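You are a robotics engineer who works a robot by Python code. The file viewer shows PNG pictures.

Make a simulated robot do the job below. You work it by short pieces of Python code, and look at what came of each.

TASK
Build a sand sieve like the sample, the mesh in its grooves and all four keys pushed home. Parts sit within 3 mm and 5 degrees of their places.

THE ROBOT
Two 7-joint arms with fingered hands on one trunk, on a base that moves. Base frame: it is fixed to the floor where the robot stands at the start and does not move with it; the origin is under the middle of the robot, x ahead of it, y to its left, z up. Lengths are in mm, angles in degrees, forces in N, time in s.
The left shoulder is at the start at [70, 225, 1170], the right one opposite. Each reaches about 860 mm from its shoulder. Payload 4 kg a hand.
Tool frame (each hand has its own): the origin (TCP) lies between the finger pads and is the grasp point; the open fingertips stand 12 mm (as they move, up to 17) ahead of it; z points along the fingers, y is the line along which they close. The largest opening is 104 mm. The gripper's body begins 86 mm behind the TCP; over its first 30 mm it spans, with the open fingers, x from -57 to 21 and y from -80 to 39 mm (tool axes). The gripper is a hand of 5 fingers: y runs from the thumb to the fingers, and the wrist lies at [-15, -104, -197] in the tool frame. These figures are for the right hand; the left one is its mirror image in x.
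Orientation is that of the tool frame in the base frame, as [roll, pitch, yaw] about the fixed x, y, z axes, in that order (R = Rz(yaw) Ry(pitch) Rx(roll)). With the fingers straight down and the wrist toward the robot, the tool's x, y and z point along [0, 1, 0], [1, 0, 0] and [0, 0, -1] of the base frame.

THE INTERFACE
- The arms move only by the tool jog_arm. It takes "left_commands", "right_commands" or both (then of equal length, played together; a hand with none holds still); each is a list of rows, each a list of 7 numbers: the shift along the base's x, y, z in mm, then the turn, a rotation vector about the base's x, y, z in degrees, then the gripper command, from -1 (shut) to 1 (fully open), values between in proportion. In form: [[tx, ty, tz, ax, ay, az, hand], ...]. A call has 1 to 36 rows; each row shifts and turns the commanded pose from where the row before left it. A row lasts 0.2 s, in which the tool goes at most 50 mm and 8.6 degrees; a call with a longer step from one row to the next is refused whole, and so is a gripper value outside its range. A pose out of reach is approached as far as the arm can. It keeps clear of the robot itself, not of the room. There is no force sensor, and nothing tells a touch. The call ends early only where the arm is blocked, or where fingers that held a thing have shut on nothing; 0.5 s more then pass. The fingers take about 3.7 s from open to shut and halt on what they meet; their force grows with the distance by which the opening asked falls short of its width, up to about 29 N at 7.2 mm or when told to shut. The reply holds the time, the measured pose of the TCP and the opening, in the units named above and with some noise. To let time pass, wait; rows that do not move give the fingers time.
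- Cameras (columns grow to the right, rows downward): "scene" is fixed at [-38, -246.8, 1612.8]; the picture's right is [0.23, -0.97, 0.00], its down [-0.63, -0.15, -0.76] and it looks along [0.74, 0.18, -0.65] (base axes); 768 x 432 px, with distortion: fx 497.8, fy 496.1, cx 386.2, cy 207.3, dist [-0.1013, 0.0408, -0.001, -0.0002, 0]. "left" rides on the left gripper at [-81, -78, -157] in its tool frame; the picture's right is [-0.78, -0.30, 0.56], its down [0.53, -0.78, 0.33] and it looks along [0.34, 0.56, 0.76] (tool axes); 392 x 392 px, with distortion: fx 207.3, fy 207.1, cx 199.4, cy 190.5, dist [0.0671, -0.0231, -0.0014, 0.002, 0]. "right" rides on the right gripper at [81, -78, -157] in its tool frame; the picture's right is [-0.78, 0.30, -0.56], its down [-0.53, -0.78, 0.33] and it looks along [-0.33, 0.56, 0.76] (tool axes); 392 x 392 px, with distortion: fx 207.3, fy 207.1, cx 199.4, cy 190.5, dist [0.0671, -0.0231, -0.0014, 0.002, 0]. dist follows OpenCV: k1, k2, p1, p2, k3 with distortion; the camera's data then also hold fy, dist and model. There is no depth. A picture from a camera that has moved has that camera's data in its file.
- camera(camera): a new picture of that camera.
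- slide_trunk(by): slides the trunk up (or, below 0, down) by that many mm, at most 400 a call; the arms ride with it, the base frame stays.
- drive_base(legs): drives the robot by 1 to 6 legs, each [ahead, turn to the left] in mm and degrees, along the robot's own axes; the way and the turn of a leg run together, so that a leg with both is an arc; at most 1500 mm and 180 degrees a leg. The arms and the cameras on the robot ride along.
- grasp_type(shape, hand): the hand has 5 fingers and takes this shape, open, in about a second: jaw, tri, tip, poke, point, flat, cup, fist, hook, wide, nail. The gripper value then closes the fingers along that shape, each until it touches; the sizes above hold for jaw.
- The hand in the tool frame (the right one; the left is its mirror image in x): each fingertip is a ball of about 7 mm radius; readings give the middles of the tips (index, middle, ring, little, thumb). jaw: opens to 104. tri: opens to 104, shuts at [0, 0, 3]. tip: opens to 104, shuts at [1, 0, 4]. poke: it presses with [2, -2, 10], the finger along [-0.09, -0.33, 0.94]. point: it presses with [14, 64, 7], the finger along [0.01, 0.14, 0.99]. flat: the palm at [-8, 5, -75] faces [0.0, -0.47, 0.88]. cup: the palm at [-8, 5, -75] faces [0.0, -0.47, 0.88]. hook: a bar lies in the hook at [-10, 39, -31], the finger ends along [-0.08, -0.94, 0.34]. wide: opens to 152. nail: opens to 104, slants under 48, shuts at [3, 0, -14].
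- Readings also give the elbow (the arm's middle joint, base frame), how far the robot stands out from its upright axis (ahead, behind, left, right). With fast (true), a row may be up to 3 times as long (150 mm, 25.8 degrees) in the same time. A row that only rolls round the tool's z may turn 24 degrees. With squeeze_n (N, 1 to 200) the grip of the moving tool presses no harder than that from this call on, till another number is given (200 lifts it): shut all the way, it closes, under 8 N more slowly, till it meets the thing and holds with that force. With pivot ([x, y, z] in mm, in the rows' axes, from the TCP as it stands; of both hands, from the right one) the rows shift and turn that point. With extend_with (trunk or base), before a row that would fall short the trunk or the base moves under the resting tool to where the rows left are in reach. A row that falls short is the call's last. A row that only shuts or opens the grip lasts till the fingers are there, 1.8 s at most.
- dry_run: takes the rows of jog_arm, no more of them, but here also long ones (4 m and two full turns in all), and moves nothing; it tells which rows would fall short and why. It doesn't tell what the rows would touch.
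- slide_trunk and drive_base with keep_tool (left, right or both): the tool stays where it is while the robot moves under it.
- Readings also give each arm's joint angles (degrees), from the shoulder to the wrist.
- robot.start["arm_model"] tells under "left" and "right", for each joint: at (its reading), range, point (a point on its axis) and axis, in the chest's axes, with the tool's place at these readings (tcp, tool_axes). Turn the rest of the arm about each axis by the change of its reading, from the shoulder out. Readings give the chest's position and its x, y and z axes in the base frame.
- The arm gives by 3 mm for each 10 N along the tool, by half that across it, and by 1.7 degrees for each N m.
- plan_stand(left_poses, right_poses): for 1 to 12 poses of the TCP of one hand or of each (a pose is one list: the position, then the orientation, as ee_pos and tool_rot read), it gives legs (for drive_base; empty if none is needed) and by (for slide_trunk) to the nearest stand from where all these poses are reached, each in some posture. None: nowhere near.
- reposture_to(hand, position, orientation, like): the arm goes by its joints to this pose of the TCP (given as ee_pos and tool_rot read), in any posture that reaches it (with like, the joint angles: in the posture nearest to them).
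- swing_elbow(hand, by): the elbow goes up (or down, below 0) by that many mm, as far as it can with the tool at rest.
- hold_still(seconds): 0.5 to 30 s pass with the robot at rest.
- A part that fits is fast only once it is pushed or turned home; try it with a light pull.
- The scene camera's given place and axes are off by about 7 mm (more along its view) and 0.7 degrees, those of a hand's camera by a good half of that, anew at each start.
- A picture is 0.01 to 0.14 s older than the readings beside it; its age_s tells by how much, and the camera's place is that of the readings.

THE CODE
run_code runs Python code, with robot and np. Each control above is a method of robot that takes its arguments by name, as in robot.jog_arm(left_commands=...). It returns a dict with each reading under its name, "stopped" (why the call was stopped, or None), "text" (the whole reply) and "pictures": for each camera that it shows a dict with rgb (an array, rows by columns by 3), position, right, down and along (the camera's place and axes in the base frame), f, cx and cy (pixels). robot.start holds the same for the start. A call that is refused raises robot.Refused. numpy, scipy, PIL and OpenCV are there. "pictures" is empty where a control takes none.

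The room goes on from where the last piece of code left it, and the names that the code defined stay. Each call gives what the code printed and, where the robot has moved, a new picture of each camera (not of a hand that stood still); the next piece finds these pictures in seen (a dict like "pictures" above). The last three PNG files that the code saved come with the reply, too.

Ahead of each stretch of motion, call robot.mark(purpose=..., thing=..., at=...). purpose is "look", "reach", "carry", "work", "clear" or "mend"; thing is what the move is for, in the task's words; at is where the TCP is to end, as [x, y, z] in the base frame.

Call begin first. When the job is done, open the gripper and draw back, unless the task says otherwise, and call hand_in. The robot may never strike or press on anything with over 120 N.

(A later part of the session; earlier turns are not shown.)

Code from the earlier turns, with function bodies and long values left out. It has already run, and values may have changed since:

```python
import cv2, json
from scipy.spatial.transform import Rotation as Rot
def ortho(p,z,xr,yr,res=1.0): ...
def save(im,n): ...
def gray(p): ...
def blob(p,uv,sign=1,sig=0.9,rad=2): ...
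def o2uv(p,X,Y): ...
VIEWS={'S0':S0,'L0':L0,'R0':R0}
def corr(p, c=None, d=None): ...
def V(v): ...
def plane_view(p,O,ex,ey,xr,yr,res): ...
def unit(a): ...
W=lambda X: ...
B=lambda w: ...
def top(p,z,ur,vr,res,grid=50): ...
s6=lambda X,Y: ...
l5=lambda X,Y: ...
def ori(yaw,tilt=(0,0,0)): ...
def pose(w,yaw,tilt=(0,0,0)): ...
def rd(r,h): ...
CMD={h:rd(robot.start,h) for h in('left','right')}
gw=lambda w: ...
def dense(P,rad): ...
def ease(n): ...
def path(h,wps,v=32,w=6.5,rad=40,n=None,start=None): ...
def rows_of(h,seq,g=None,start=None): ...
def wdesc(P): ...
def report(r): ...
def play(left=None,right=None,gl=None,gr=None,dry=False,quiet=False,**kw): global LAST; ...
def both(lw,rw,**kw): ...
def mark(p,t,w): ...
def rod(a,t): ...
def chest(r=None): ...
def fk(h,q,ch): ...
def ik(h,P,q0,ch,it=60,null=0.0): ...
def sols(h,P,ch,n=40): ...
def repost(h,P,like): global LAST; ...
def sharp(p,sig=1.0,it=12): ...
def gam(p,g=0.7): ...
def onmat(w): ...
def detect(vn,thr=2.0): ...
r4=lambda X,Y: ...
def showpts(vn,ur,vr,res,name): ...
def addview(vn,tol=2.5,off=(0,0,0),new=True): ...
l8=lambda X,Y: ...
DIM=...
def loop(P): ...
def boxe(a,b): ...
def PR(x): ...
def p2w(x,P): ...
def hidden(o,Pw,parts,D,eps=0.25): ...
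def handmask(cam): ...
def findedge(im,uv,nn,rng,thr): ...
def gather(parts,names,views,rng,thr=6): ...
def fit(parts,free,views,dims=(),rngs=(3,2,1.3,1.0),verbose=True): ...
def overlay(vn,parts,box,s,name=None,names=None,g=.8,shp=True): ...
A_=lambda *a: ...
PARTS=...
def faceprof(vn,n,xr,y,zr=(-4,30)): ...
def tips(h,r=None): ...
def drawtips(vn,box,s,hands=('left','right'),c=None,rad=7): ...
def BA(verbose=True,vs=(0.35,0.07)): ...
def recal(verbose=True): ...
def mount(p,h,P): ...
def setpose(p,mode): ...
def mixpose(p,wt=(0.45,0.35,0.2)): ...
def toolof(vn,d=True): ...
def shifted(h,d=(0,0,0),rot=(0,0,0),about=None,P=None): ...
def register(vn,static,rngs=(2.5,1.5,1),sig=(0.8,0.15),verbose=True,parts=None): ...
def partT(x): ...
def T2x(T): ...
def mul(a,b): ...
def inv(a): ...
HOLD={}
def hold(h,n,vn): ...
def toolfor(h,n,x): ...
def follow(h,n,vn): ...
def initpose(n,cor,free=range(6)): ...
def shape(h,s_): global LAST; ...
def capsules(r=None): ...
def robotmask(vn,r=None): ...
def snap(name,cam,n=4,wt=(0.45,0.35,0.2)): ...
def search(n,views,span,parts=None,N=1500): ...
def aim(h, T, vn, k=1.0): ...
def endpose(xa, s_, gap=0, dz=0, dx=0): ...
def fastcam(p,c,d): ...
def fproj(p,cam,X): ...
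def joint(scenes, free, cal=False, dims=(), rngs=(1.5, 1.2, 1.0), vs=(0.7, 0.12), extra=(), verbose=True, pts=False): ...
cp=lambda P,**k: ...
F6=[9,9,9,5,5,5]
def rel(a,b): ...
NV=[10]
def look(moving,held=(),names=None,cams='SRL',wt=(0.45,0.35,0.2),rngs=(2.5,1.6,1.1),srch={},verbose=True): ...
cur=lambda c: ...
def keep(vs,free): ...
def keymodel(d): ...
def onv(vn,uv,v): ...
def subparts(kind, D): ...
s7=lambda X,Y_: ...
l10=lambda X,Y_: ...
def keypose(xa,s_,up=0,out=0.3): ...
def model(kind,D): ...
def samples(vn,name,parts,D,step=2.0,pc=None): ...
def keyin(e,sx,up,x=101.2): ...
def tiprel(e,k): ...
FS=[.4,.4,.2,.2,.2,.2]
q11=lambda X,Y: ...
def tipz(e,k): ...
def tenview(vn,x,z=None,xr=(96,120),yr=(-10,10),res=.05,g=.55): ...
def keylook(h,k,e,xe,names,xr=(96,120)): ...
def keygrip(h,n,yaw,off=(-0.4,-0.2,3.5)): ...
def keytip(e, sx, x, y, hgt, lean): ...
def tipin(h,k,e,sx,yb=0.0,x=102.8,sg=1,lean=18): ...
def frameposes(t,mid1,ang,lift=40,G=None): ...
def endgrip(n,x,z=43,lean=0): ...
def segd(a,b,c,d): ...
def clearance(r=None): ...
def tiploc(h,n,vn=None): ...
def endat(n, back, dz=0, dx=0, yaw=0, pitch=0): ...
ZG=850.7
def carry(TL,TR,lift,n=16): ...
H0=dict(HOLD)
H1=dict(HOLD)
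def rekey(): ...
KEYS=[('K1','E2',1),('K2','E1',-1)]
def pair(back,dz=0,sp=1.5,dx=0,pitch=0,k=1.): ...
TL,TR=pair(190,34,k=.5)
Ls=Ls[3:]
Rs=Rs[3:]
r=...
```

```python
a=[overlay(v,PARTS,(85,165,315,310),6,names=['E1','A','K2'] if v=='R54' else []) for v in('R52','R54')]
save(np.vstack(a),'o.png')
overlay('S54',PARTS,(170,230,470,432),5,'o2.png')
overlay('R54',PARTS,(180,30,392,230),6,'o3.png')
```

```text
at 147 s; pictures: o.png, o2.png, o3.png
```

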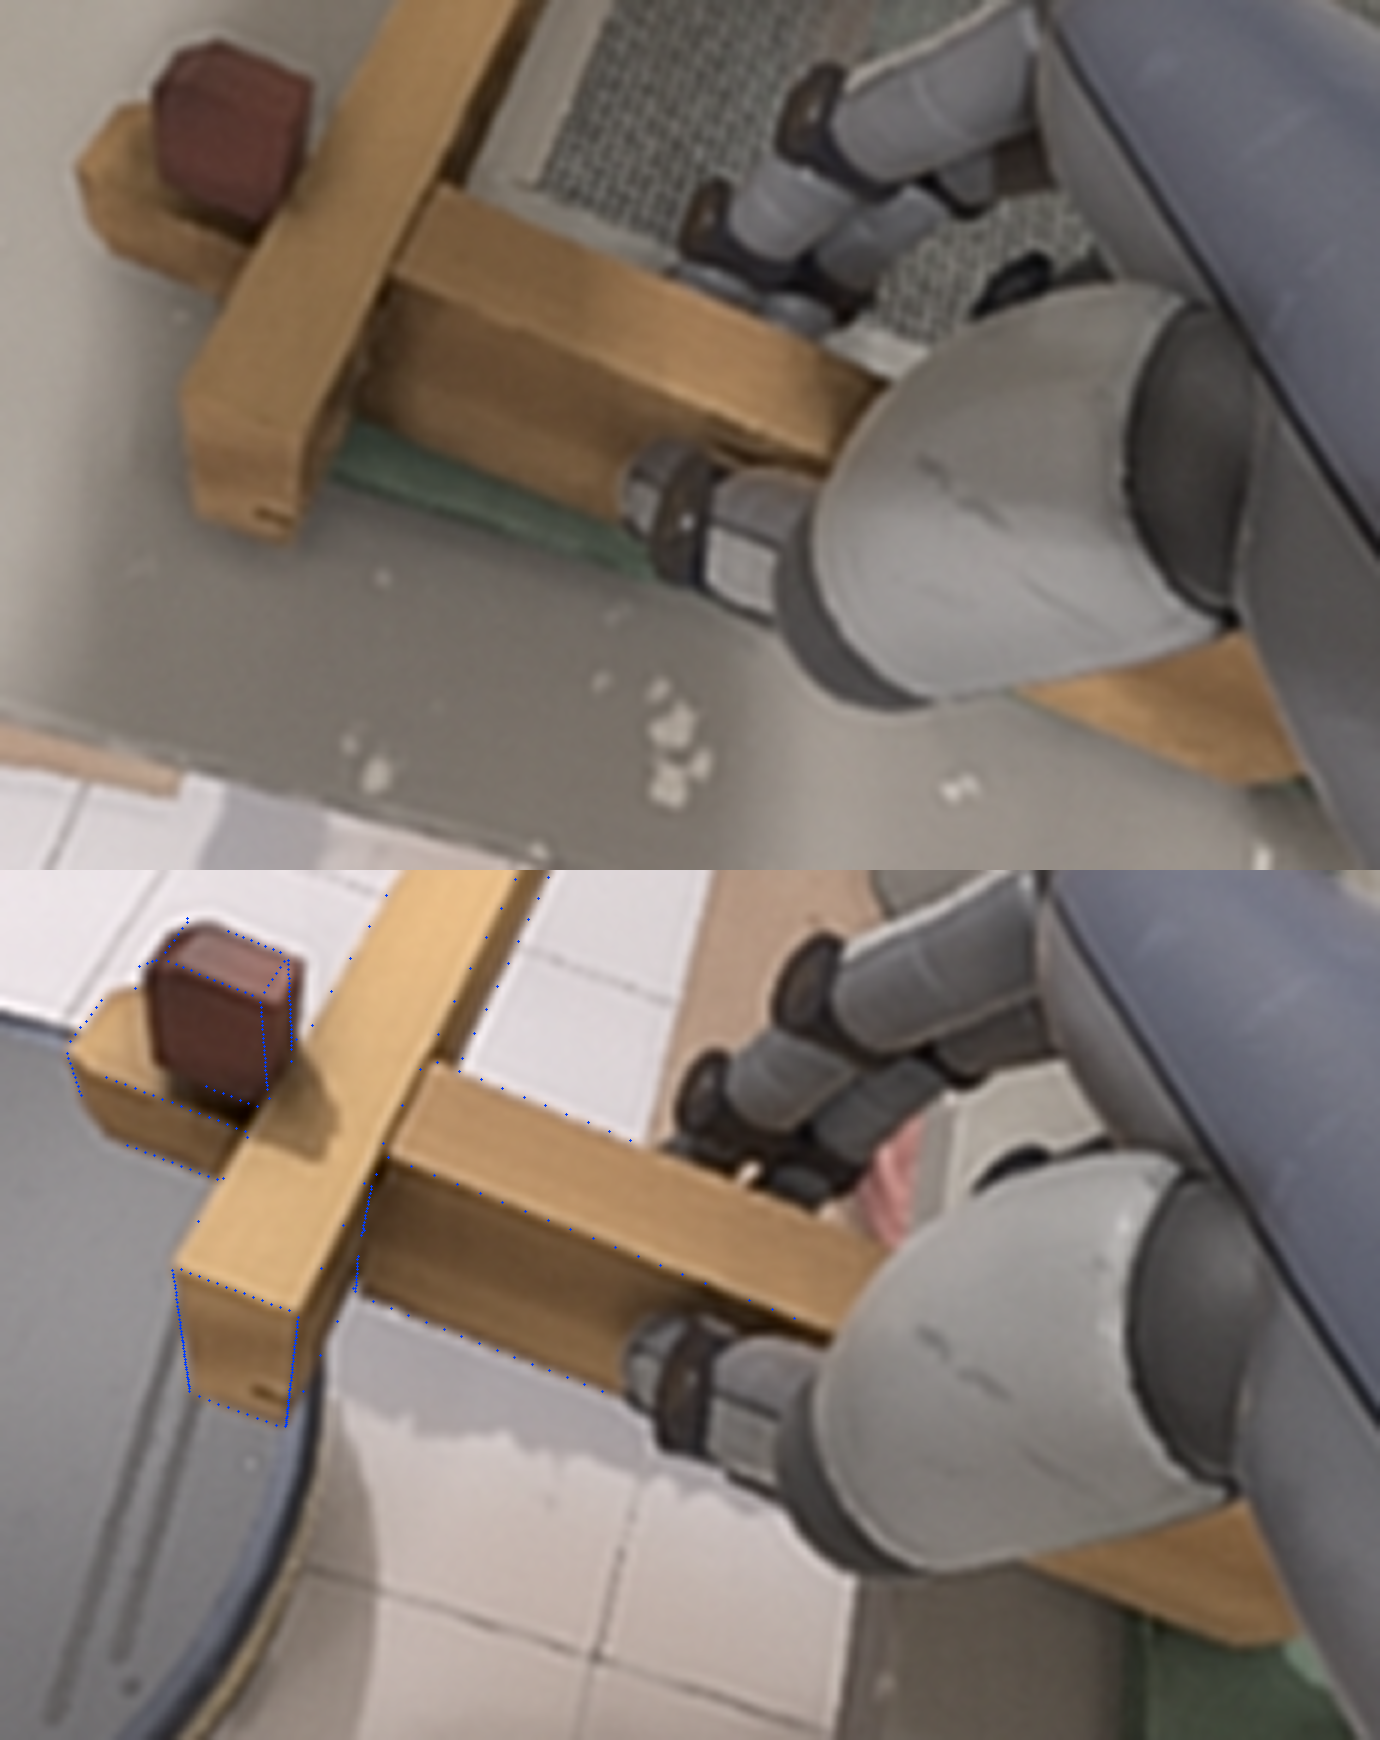

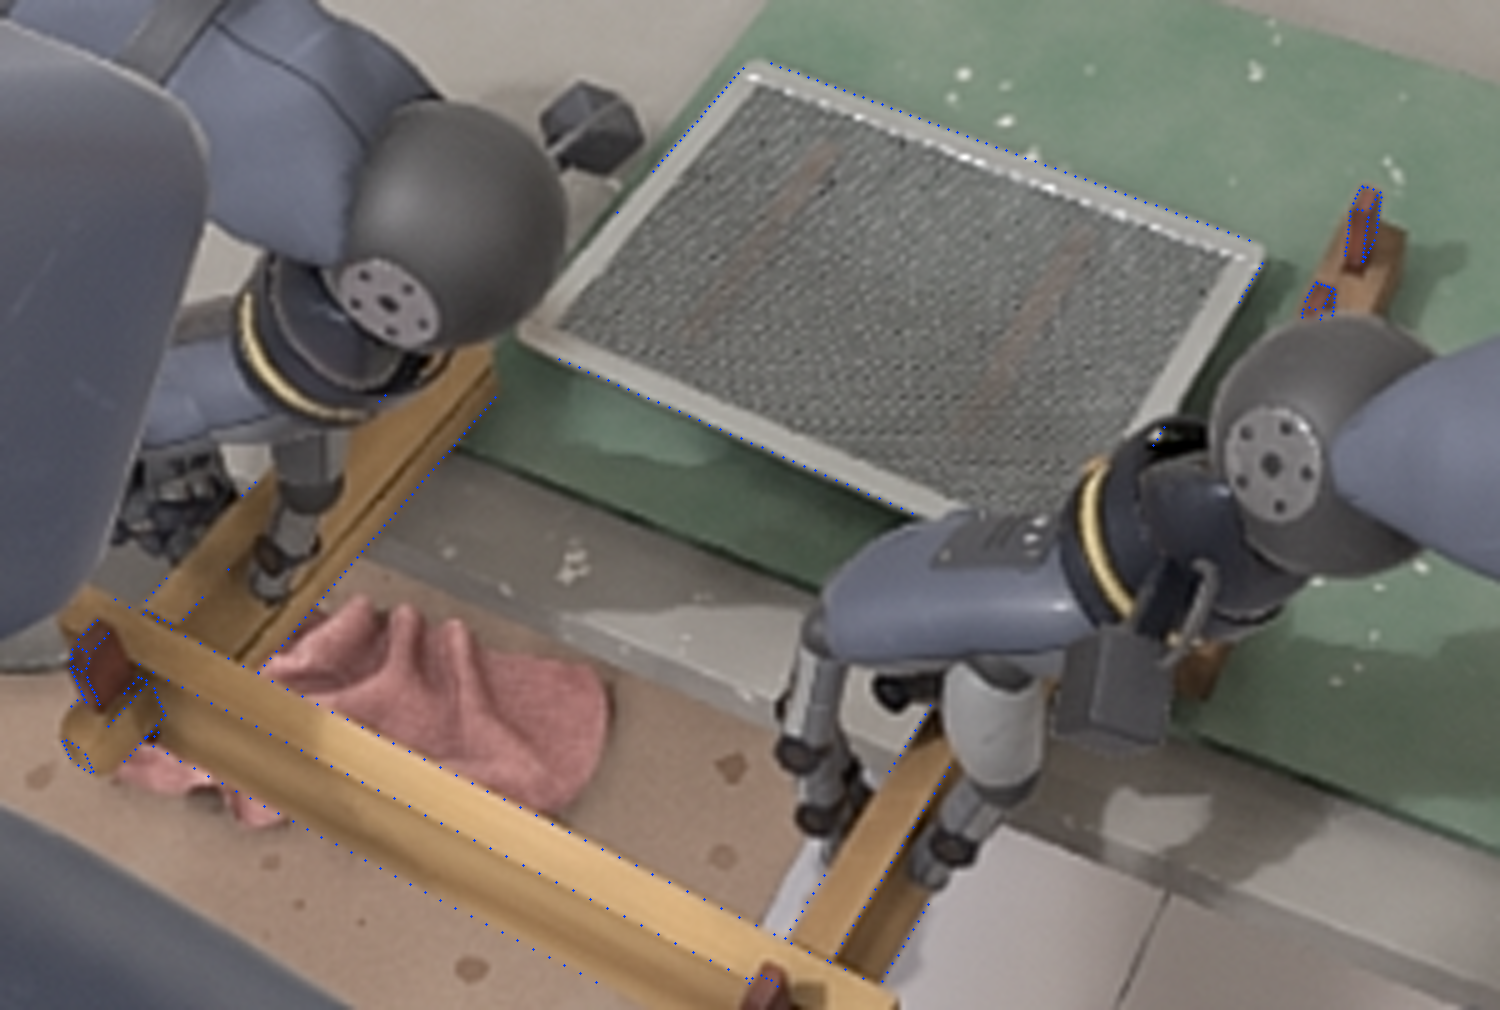

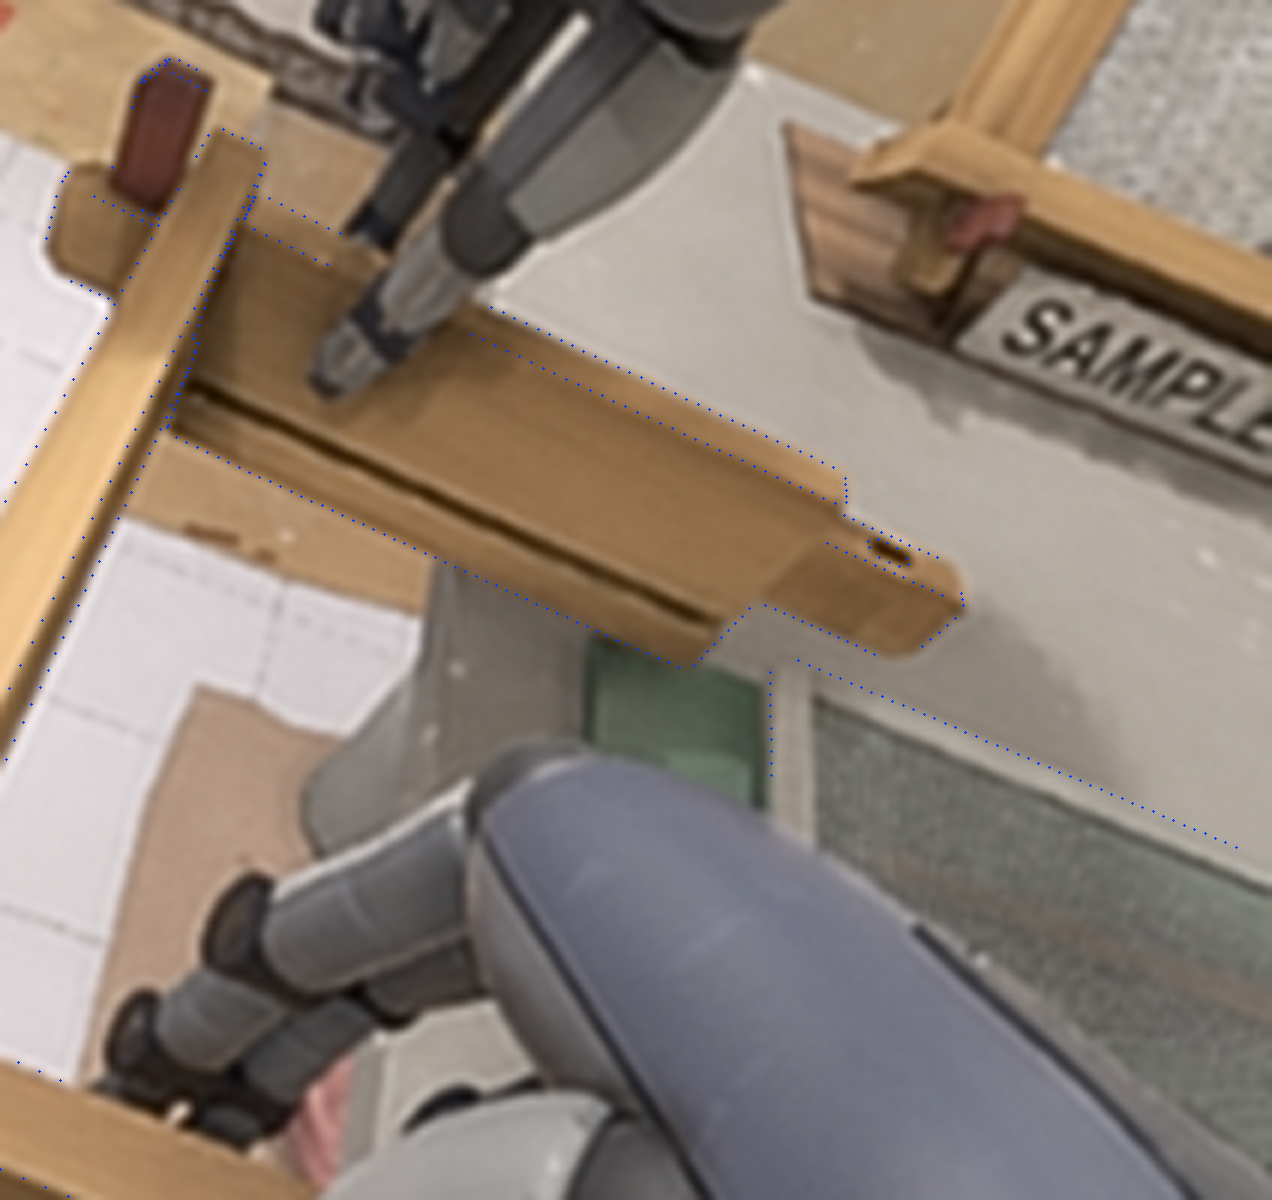

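```python
def unmask(vn):
    m=VIEWS[vn]['mask']
    if vn[0]=='R':
        cv2.fillPoly(m,[np.array([(261,282),(291,276),(299,293),(299,303),(258,292)],np.int32)],0)
        cv2.fillPoly(m,[np.array([(196,231),(222,238),(220,244),(196,236)],np.int32)],0)
def mouth(n,x=None):
    x=PARTS[n][1] if x is None else x; m=PARTS['M'][1]; s_=1 if n=='E1' else -1
    P=p2w(x,[(s_*DIM['LB'],0,16.5),(-s_*DIM['LB'],0,16.5)]); Q=(P-m[:3])@PR(np.r_[m[:4],0,0]); Q[:,0]+=s_*DIM['MS']; Q[:,2]=P[:,2]; return Q
REC={}
for k in(51,52,53,54):
    unmask('R%d'%k); sc={n:(PARTS[n][0],PARTS[n][1].copy()) for n in('A','E1','E2','M','K3','K4')}
    for h,n in(('left','E2'),('right','E1'),('left','A')):
        if k!=54 or n=='E1': sc[n][1][:]=T2x(mul(toolof(h[0].upper()+str(k)),(H0 if n!='A' else H1)[h,n]))
    search('E1',['R%d'%k,'S%d'%k],[1,1,1,.6,1,1],sc)
    joint({c+str(k):(sc,['A','E1','E2','M']) for c in 'SRL'},[(sc['E1'][1],[2,2,1,2,3,3]),(sc['E2'][1],[2,2,1,2,3,3]),(sc['A'][1],F6)],rngs=(2,1.5,1.1)); REC[k]=sc
    D_=mul(inv(H0['right','E1']),mul(inv(toolof('R%d'%k)),partT(sc['E1'][1]))); print(k,'E1 in hand',D_[0],np.degrees(D_[1].as_rotvec()))
    D_=mul(inv(H0['left','E2']),mul(inv(toolof('L%d'%k)),partT(sc['E2'][1]))); print(k,'E2 in hand',D_[0],np.degrees(D_[1].as_rotvec()))
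save(np.vstack([overlay('R%d'%k,REC[k],(85,175,315,310),6,names=['E1']) for k in(51,54)]),'o.png')
print(mouth('E1',REC[54]['E1'][1]),mouth('E2',REC[54]['E2'][1]))
```

```text
S51/A:59,0.13 S51/E1:91,0.20 S51/E2:63,0.10 S51/M:53,0.12 R51/A:213,0.62 R51/E1:111,0.14 R51/E2:187,0.20 R51/M:103,0.10 L51/A:26,0.11 L51/E2:195,0.20 L51/M:44,0.14
E1 [456.24 129.98 827.6  -94.89  -0.25   0.05] +- [0.27 0.19 0.46 0.07 0.13 0.25]
E2 [711.68 114.34 829.75  85.74   0.24   0.19] +- [0.28 0.13 0.21 0.11 0.1  0.22]
A [591.35 215.08 828.83 176.55  -0.55  -0.51] +- [0.3  0.25 0.32 0.05 0.29 0.21]
R51 VD [ 0.44  0.22 -1.1 ] [-0.04  0.05  0.09] true-cmd [ 0.17  0.68 -1.78]
L51 VD [-0.77  0.55  0.93] [ 0.01  0.14 -0.01] true-cmd [-1.77  0.47  2.06]
51 E1 in hand [-0.6  1.2 -2. ] [ 0.4 -0.2 -0. ]
51 E2 in hand [ 0.5 -0.2 -0.1] [-0.5 -0.   0.4]
S52/A:57,0.16 S52/E1:87,0.26 S52/E2:55,0.17 S52/M:53,0.14 R52/A:225,0.61 R52/E1:112,0.23 R52/E2:186,0.24 R52/M:103,0.10 L52/A:23,0.14 L52/E2:189,0.25 L52/M:44,0.15
E1 [455.26 129.53 828.85 -94.94  -0.2    0.69] +- [0.2  0.16 0.41 0.07 0.14 0.27]
E2 [710.52 114.3  829.73  85.36   0.29   0.65] +- [0.24 0.13 0.21 0.12 0.1  0.21]
A [591.22 215.19 829.32 176.68  -0.35   0.03] +- [0.45 0.28 0.37 0.06 0.32 0.28]
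R52 VD [ 0.42 -0.14 -0.99] [-0.02 -0.01  0.07] true-cmd [ 0.26  0.36 -1.51]
L52 VD [-1.14  0.85  1.22] [0.01 0.11 0.  ] true-cmd [-2.81  0.89  2.05]
52 E1 in hand [-0.3  0.1 -1. ] [-0.3 -0.3 -0.1]
52 E2 in hand [-0.  -0.1 -0.1] [-0. -0. -0.]
S53/A:62,0.13 S53/E1:94,0.14 S53/E2:76,0.18 S53/M:30,0.10 R53/A:240,0.41 R53/E1:114,0.12 R53/E2:184,0.26 R53/M:68,0.23 L53/A:37,0.09 L53/E2:195,0.17 L53/M:45,0.18
E1 [455.02 131.76 869.98 -95.27  -1.26   0.82] +- [0.15 0.14 0.31 0.06 0.13 0.2 ]
E2 [712.83 116.49 868.22  86.06   0.63  -0.05] +- [0.2  0.13 0.22 0.1  0.1  0.19]
A [591.32 217.72 868.62 176.59   0.08   0.01] +- [0.28 0.18 0.34 0.04 0.18 0.19]
R53 VD [ 0.36 -0.78 -0.5 ] [0.01 0.05 0.06] true-cmd [ 0.65  0.21 -1.01]
L53 VD [-1.07  0.24  0.16] [0.05 0.1  0.01] true-cmd [-1.57 -0.22  1.07]
53 E1 in hand [ 0.3 -0.4 -0.4] [-0.3 -1.3 -0.4]
53 E2 in hand [ 0.3 -1.1 -0.6] [-0.7 -0.4  0.7]
S54/A:117,0.13 S54/E1:48,0.12 S54/E2:78,0.22 S54/M:111,0.10 R54/A:239,0.21 R54/E1:105,0.15 R54/E2:183,0.25 R54/M:31,0.10 L54/A:36,0.12 L54/E2:188,0.18
E1 [371.8  -36.72 837.15  -3.27   0.09  -1.06] +- [0.3  0.2  0.51 0.2  0.2  0.59]
E2 [384.16 219.26 838.31 177.29   0.35   0.85] +- [0.12 0.19 0.25 0.08 0.18 0.1 ]
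A [284.56  94.47 839.4  -92.44   0.12   1.02] +- [0.18 0.23 0.26 0.06 0.1  0.16]
R54 VD [ 0.36 -0.02 -0.03] [-0.01  0.02 -0.11] true-cmd [ 1.01 -0.08 -0.5 ]
L54 VD [-1.03 -0.87  1.36] [-0.05  0.19  0.01] true-cmd [-1.26 -0.91  2.64]
54 E1 in hand [-0.3  0.6 -1.2] [-0.2 -2.2  0.3]
54 E2 in hand [ 1.  -1.5 -1.3] [-1.1 -1.1  0.7]
[[ -0.8 105.7 855.2]
 [  0.  274.9 852.1]] [[  0.8 106.1 853.5]
 [ -0.  275.3 856.1]]
at 147 s; pictures: o.png
```

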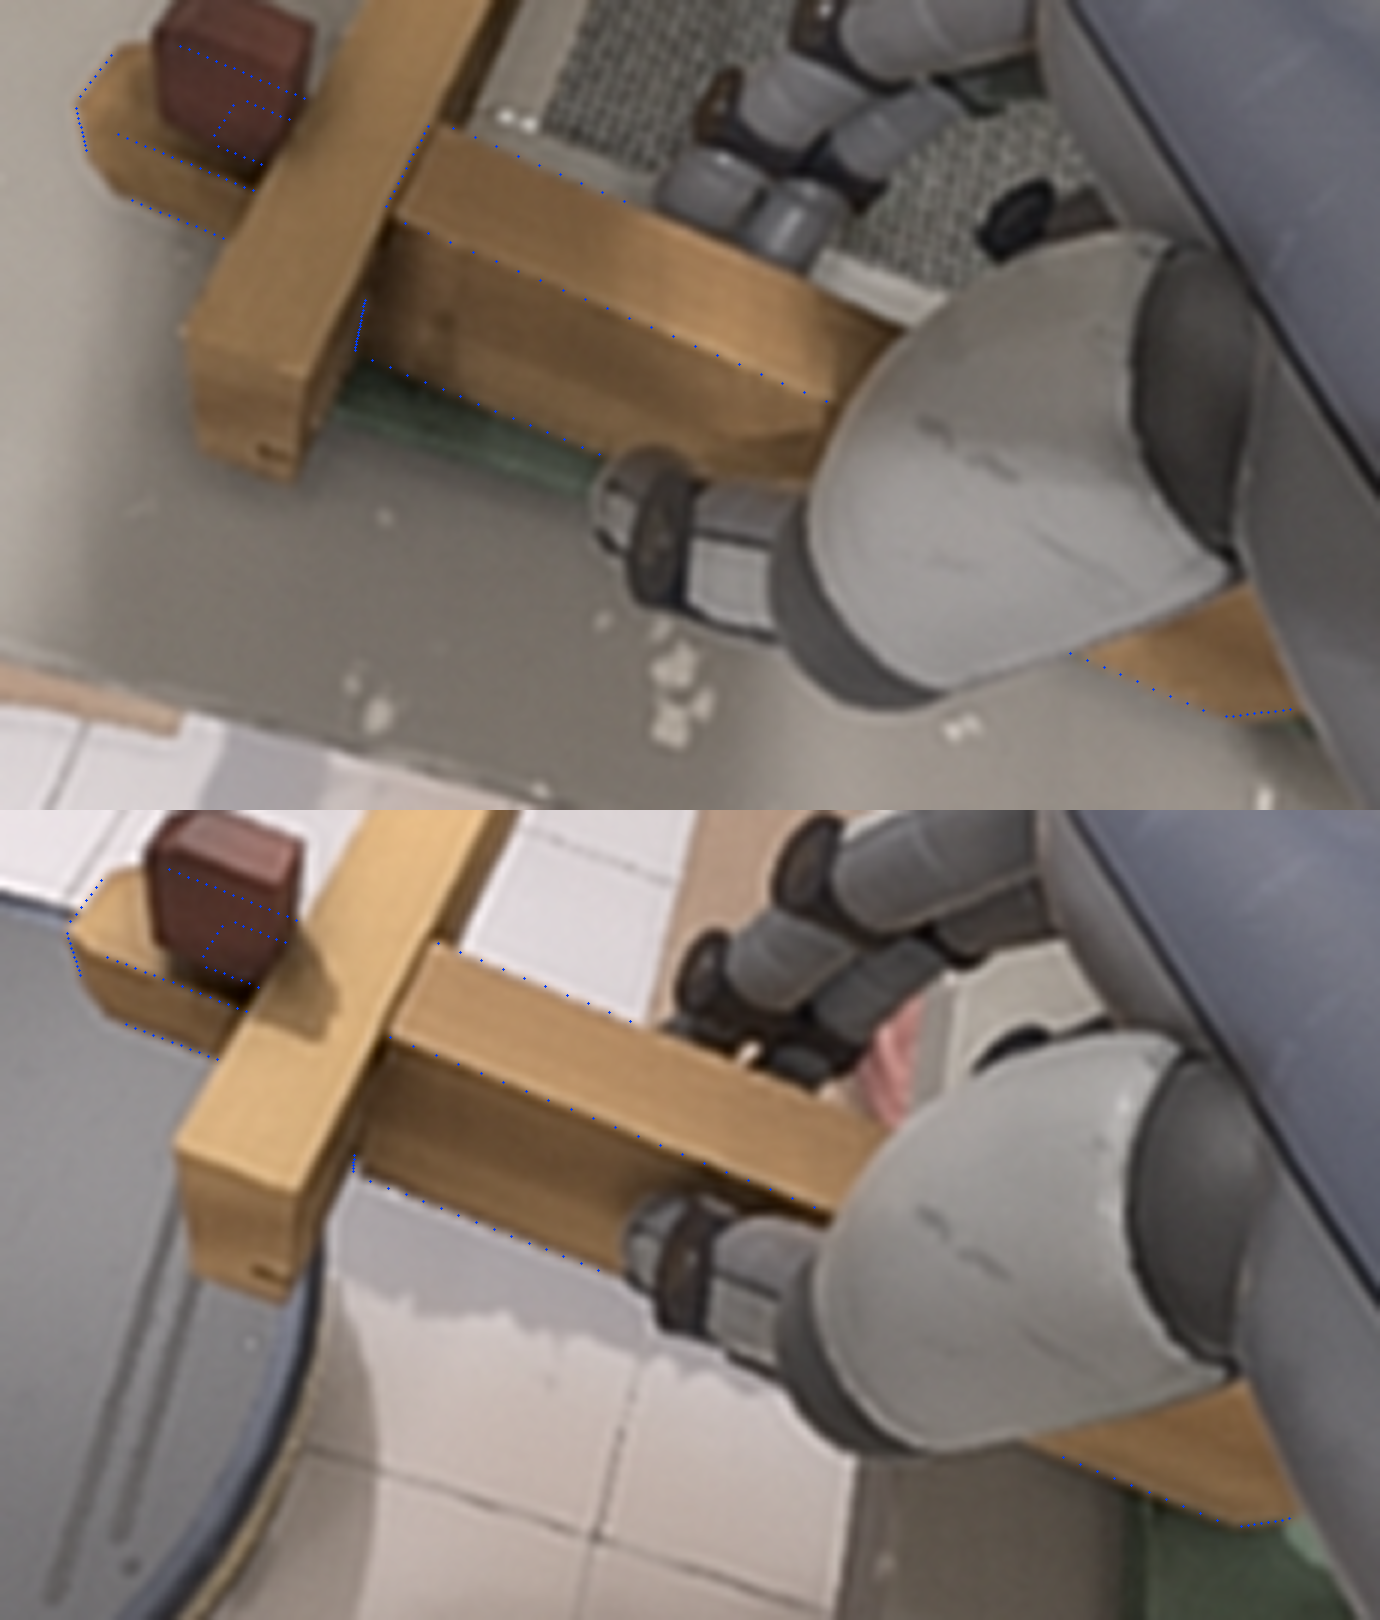

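```python
def jcon(parts,side,sm,end,se,sig=(.25,.4,.25),rs=.7):
    a=parts[side][1]; e=parts[end][1]
    def fn():
        d=(p2w(e,A_(se*(DIM['LB']+DIM['T']/2+.5),0,39))-a[:3])@PR(a)-A_(sm*DIM['MS'],0,39)
        return np.r_[np.ravel(d)/sig,np.degrees(PR(a)[:,0]@PR(e)[:,2])/rs,np.degrees(PR(a)[:,1]@PR(e)[:,2])/1.5]
    return (fn,[a,e],1.,None,None)
def gcon(parts,h,n,vn,H,sag=.7,sig=.7):
    e=parts[n][1]; g=inv(H[h,n])[0]
    return (lambda:(np.ravel(p2w(e,g))-W(toolof(vn)[0])+A_(0,0,sag))/sig,[e],1.,None,None)
for k in(51,52,53,54):
    sc=REC[k]
    for it in range(2):
        for kk,e,sx in KEYS: sc[kk]=('key',T2x(mul(partT(sc[e][1]),(A_(sx*101.2,0,49),Rot.from_euler('z',0 if sx>0 else 180,degrees=True)))))
        if it==0 and k<53: sc['A'][1][:]=(590.7,215,830,176.75,0,0)
        joint({c+str(k):(sc,['A','E1','E2','M']) for c in 'SRL'},[(sc['E1'][1],F6),(sc['E2'][1],F6),(sc['A'][1],F6)],rngs=(1.5,1.1),extra=[jcon(sc,'A',1,'E1',-1),jcon(sc,'A',-1,'E2',1)],verbose=it==1)
    D_=mul(inv(H0['right','E1']),mul(inv(toolof('R%d'%k)),partT(sc['E1'][1]))); print(k,'E1 in hand',D_[0],np.degrees(D_[1].as_rotvec()))
    print(mouth('E1',sc['E1'][1])[:,2],mouth('E2',sc['E2'][1])[:,2])
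print(mouth('E1',REC[54]['E1'][1]),mouth('E2',REC[54]['E2'][1]))
save(np.vstack([np.hstack([overlay('R%d'%k,REC[k],b,10,names=['E1']) for b in((90,175,150,220),(135,190,195,235),(250,260,310,305))]) for k in(51,52,53,54)]),'o.png')
```

```text
S51/A:59,0.13 S51/E1:91,0.20 S51/E2:62,0.09 S51/M:53,0.12 R51/A:233,0.36 R51/E1:112,0.20 R51/E2:183,0.20 R51/M:103,0.10 L51/A:26,0.12 L51/E2:194,0.21 L51/M:44,0.13
E1 [455.75 129.64 828.74 -94.93  -0.24  -0.09] +- [0.22 0.18 0.38 0.07 0.13 0.24]
E2 [711.64 114.4  829.81  85.78   0.25   0.14] +- [0.22 0.11 0.17 0.08 0.08 0.21]
A [591.34 215.   829.3  176.69  -0.07  -0.4 ] +- [0.21 0.21 0.22 0.05 0.24 0.12]
R51 VD [ 0.42  0.21 -1.11] [-0.04  0.04  0.09] true-cmd [ 0.16  0.67 -1.78]
L51 VD [-0.77  0.59  0.92] [ 0.01  0.14 -0.02] true-cmd [-1.75  0.5   2.05]
51 E1 in hand [-0.2  0.8 -0.8] [ 0.5 -0.2 -0.1]
[845.6 844.9] [846.  846.7]
S52/A:58,0.10 S52/E1:87,0.17 S52/E2:55,0.18 S52/M:53,0.14 R52/A:218,0.27 R52/E1:113,0.22 R52/E2:183,0.25 R52/M:103,0.10 L52/A:23,0.17 L52/E2:189,0.23 L52/M:44,0.11
E1 [455.14 129.31 829.69 -94.89  -0.06   0.34] +- [0.18 0.15 0.33 0.06 0.13 0.24]
E2 [710.51 114.37 829.79  85.39   0.26   0.55] +- [0.19 0.11 0.17 0.09 0.08 0.2 ]
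A [590.89 214.78 829.84 176.7   -0.05  -0.11] +- [0.23 0.21 0.22 0.05 0.24 0.12]
R52 VD [ 0.43 -0.06 -0.96] [-0.02 -0.01  0.06] true-cmd [ 0.25  0.4  -1.48]
L52 VD [-1.16  0.97  1.3 ] [-0.01  0.11 -0.01] true-cmd [-2.82  0.97  2.09]
52 E1 in hand [-0.   0.  -0.2] [ 0.  -0.1 -0. ]
[846.3 846.1] [846.  846.6]
S53/A:61,0.11 S53/E1:94,0.12 S53/E2:77,0.20 S53/M:30,0.10 R53/A:237,0.35 R53/E1:115,0.13 R53/E2:179,0.27 R53/M:68,0.24 L53/A:37,0.13 L53/E2:195,0.16 L53/M:45,0.14
E1 [454.98 131.71 870.26 -95.24  -1.18   0.66] +- [0.14 0.14 0.27 0.06 0.12 0.19]
E2 [712.77 116.56 868.29  86.14   0.63  -0.13] +- [0.17 0.12 0.18 0.08 0.08 0.17]
A [591.47 217.54 868.74 176.5    0.09  -0.21] +- [0.2  0.16 0.21 0.04 0.17 0.11]
R53 VD [ 0.33 -0.71 -0.5 ] [-0.    0.04  0.05] true-cmd [ 0.63  0.24 -1.  ]
L53 VD [-1.02  0.34  0.25] [ 0.04  0.12 -0.01] true-cmd [-1.54 -0.16  1.11]
53 E1 in hand [ 0.4 -0.4 -0.1] [-0.1 -1.2 -0.3]
[888.6 884.9] [883.9 885.7]
S54/A:116,0.18 S54/E1:54,0.09 S54/E2:77,0.25 S54/M:111,0.10 R54/A:233,0.20 R54/E1:117,0.19 R54/E2:180,0.26 R54/M:30,0.08 L54/A:35,0.12 L54/E2:191,0.25
E1 [372.45 -36.9  838.32  -2.87   0.36  -0.05] +- [0.24 0.18 0.45 0.07 0.17 0.19]
E2 [384.03 219.03 838.65 177.39   0.43   0.9 ] +- [0.1  0.17 0.21 0.07 0.18 0.08]
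A [284.64  95.26 839.12 -92.49   0.41   1.05] +- [0.17 0.18 0.24 0.05 0.09 0.16]
R54 VD [0.83 0.05 0.26] [-0.01  0.08 -0.07] true-cmd [ 1.24  0.   -0.25]
L54 VD [-1.07 -0.85  1.29] [-0.04  0.18 -0.  ] true-cmd [-1.27 -0.86  2.56]
54 E1 in hand [ 0.2  0.3 -0.3] [-0.  -1.3  0.7]
[854.9 854.8] [853.8 856.5]
[[ -0.4 104.7 854.9]
 [ -0.8 273.9 854.8]] [[  0.7 106.3 853.8]
 [ -0.4 275.4 856.5]]
at 147 s; pictures: o.png
```

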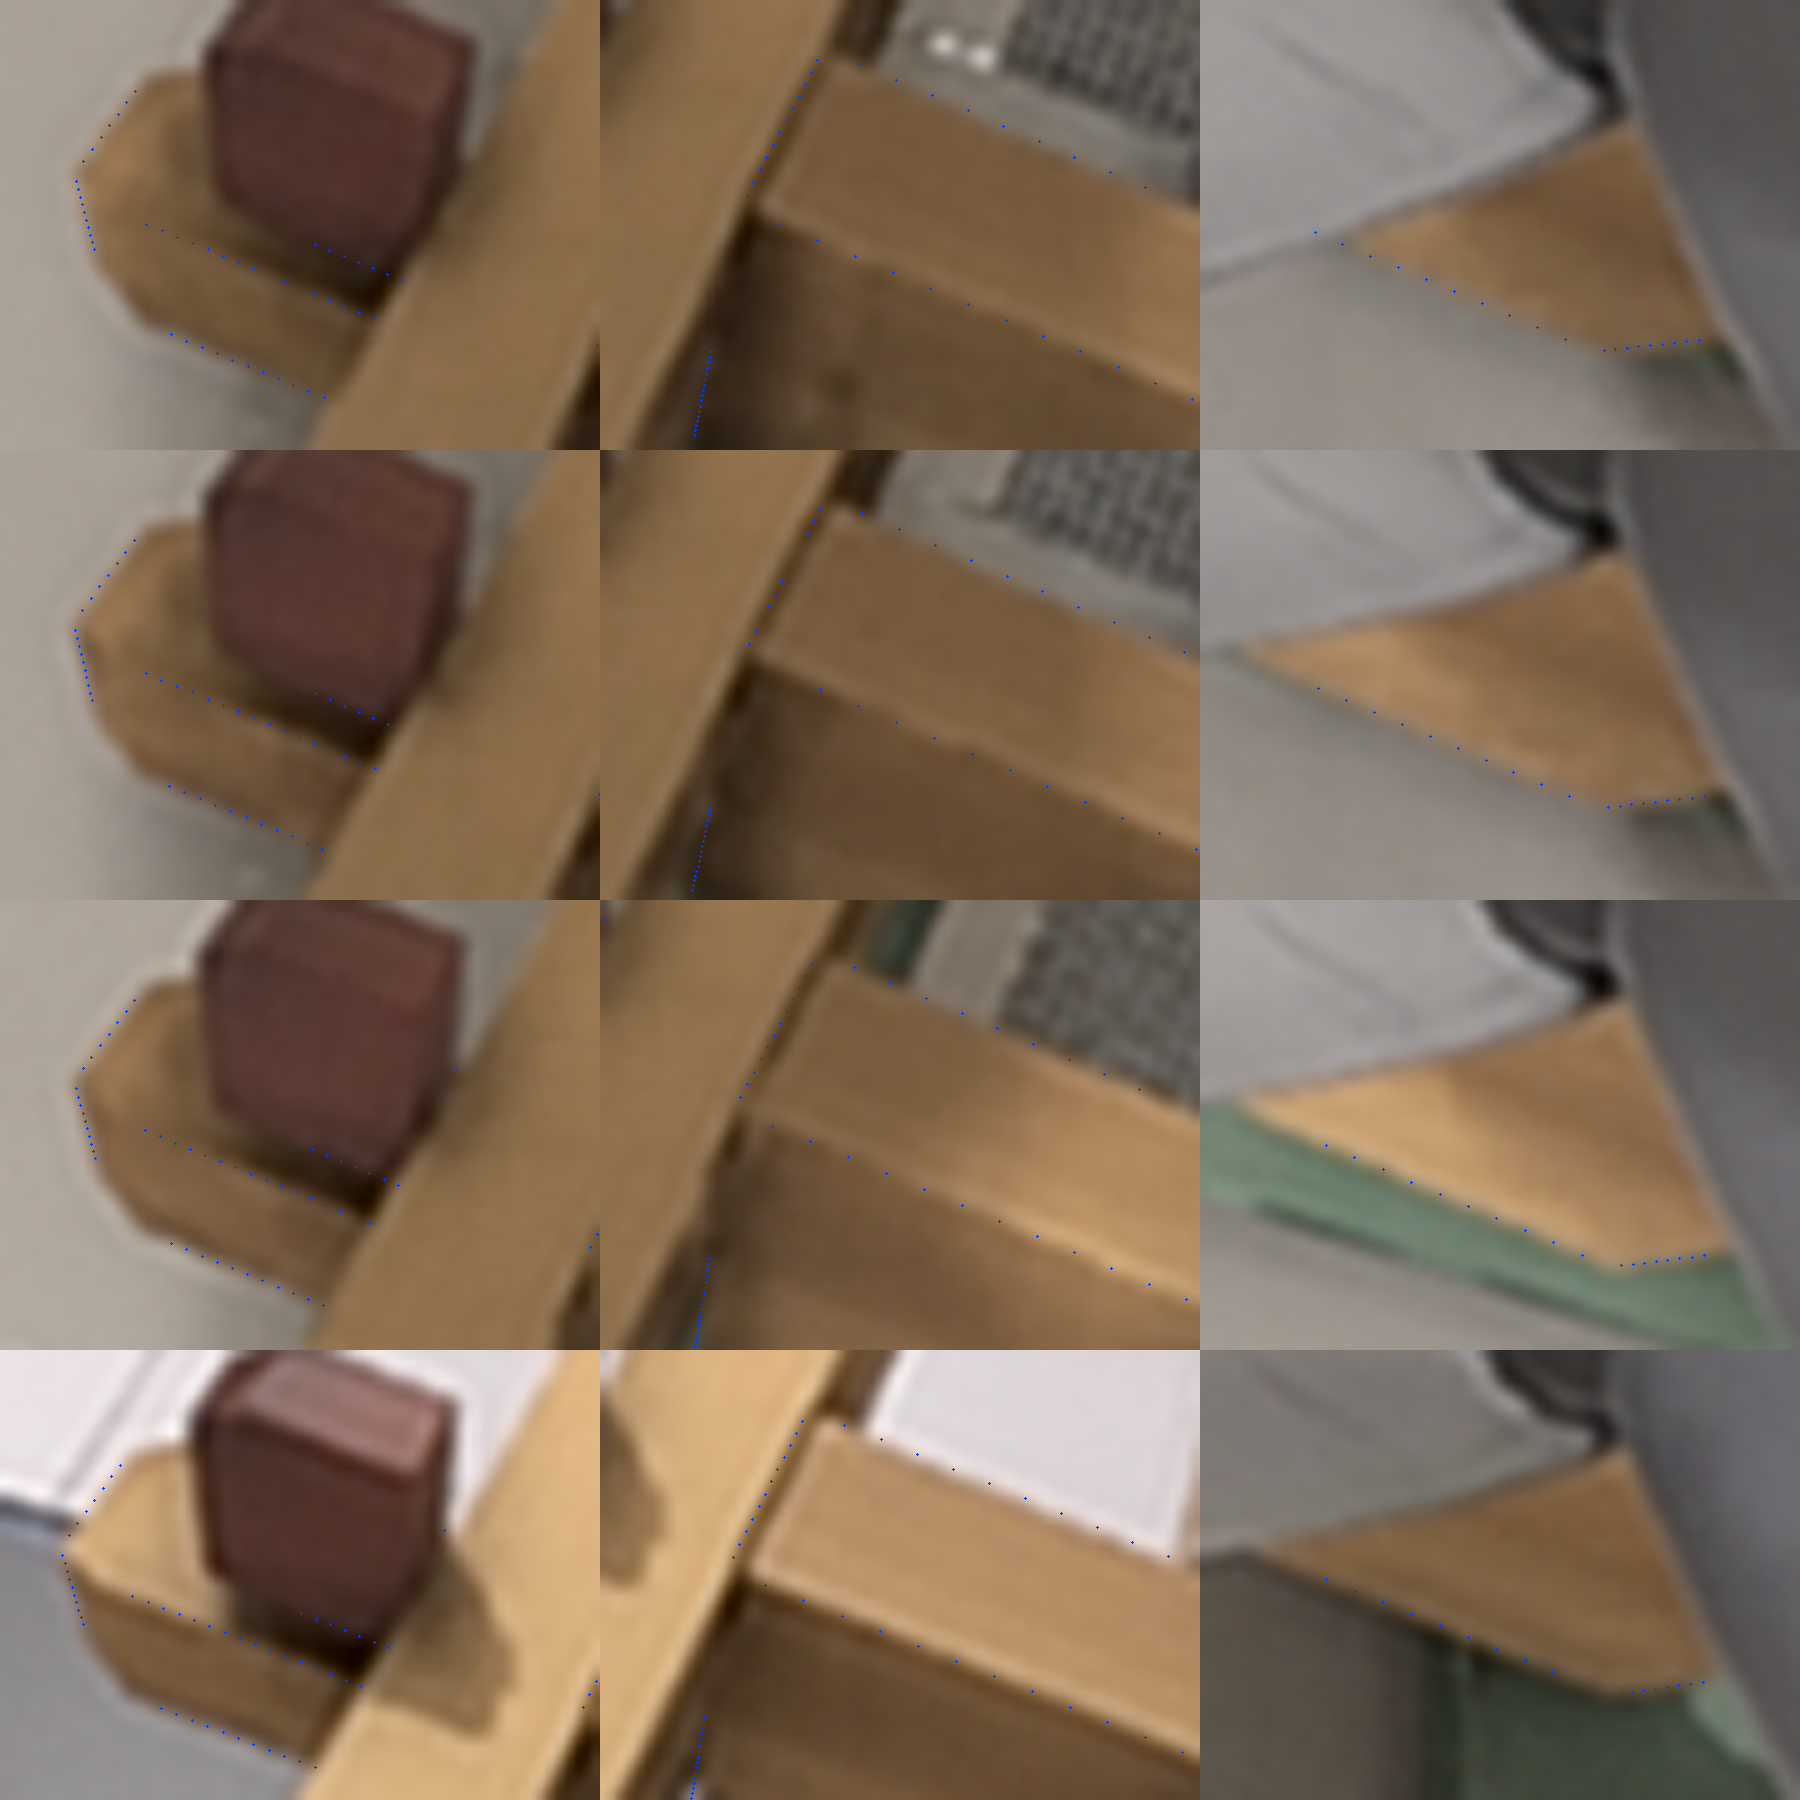

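```python
for n in('A','E1','E2'): PARTS[n][1][:]=REC[54][n][1]
rekey()
JOINTS=[('A',1,'E1',-1),('A',-1,'E2',1)]
def flook(held,moving=None,names=('A','E1','E2','M','K3','K4'),cams='SRL',srch={},rngs=(2.5,1.6,1.1),extra=lambda:[],verbose=True):
    NV[0]+=1; k=NV[0]; vs=[c+str(k) for c in cams]
    for v in vs:
        snap(v,{'S':'scene','R':'right','L':'left'}[v[0]])
        if ('right','E1') in held: unmask(v)
    for h,n in held: follow(h,n,h[0].upper()+str(k))
    moving=moving or {'E1':[2,2,1,2,2,2],'E2':[2,2,1.5,2,2,2],'A':F6,'M':[5,5,.3,2,.3,.3]}
    rekey(); pre={n:PARTS[n][1].copy() for n in moving}
    for n,sp in srch.items(): search(n,vs,sp)
    joint({v:(PARTS,list(names)) for v in vs},[(PARTS[n][1],s_) for n,s_ in moving.items()],rngs=rngs,extra=[jcon(PARTS,*j) for j in JOINTS]+extra(),verbose=verbose); rekey()
    print('view',k,'vs predicted',{n:np.round(PARTS[n][1]-pre[n],1).tolist() for n in pre})
    for h,n in held: hold(h,n,h[0].upper()+str(k))
    print('E1',np.round(mouth('E1'),1).tolist(),'E2',np.round(mouth('E2'),1).tolist())
HF=[('left','E2'),('right','E1'),('right','A')]
for h,n in HF: hold(h,n,cur(h[0].upper()))
M0=PARTS['M'][1].copy()
TL,TR=pair(178,-.3,sp=1.)
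r=play(**both([TL],[TR],v=6))
flook(HF)
overlay(cur('R'),PARTS,(250,80,360,170),12,'o3.png',names=[])
```

```text
t 148.5 stopped: None
  left [351.3 220.3 876.9] 86.59 [0.9, 13.47] err [ 0.1 -1.8  1. ] [ 0.3 -0.   0. ] w 10.9 q [ 103   19 -123  115   94  -98  164]
  right [348.6 -35.5 878. ] 86.58 [1.81, 18.93] err [-0.1 -0.  -0.2] [ 0.1 -0.3  0.2] w 10.4 q [  99   52 -123  123  115  -32  -23]
S55/A:121,0.15 S55/E1:49,0.06 S55/E2:71,0.22 S55/M:101,0.10 S55/K3:15,0.35 S55/K4:50,0.10 R55/A:230,0.25 R55/E1:113,0.18 R55/E2:181,0.28 R55/M:34,0.12 L55/A:34,0.11 L55/E2:187,0.26 L55/M:3,0.22
E1 [383.42 -37.23 834.75  -2.76  -0.15  -0.57] +- [0.25 0.2  0.45 0.08 0.17 0.21]
E2 [396.74 218.3  833.15 177.33  -0.06   0.31] +- [0.1  0.17 0.23 0.07 0.17 0.09]
A [296.52  94.71 833.65 -92.85  -0.08   0.46] +- [0.17 0.18 0.23 0.05 0.09 0.16]
M [568.27  80.97 851.14  87.26   0.08  -0.01] +- [0.26 0.22 0.27 0.13 0.15 0.17]
R55 VD [ 0.53 -0.01  0.32] [-0.03  0.04  0.03] true-cmd [0.51 0.12 0.14]
L55 VD [-0.83 -0.5   1.09] [0.07 0.15 0.04] true-cmd [-1.44 -1.13  2.1 ]
view 55 vs predicted {'E1': [0.6, -0.0, 0.6, 0.3, -0.1, -0.3], 'E2': [-1.7, -0.8, 1.0, -0.1, -0.3, 0.6], 'A': [1.2, -0.5, -0.1, -0.2, -0.1, -0.4], 'M': [0.1, -0.3, 0.0, 0.2, 0.1, 0.0]}
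E1 [[0.8, 94.6, 852.1], [0.9, 263.7, 850.4]] E2 [[1.4, 93.2, 849.2], [1.1, 262.4, 850.1]]
at 149 s; pictures: scene, right, left, o3.png
```

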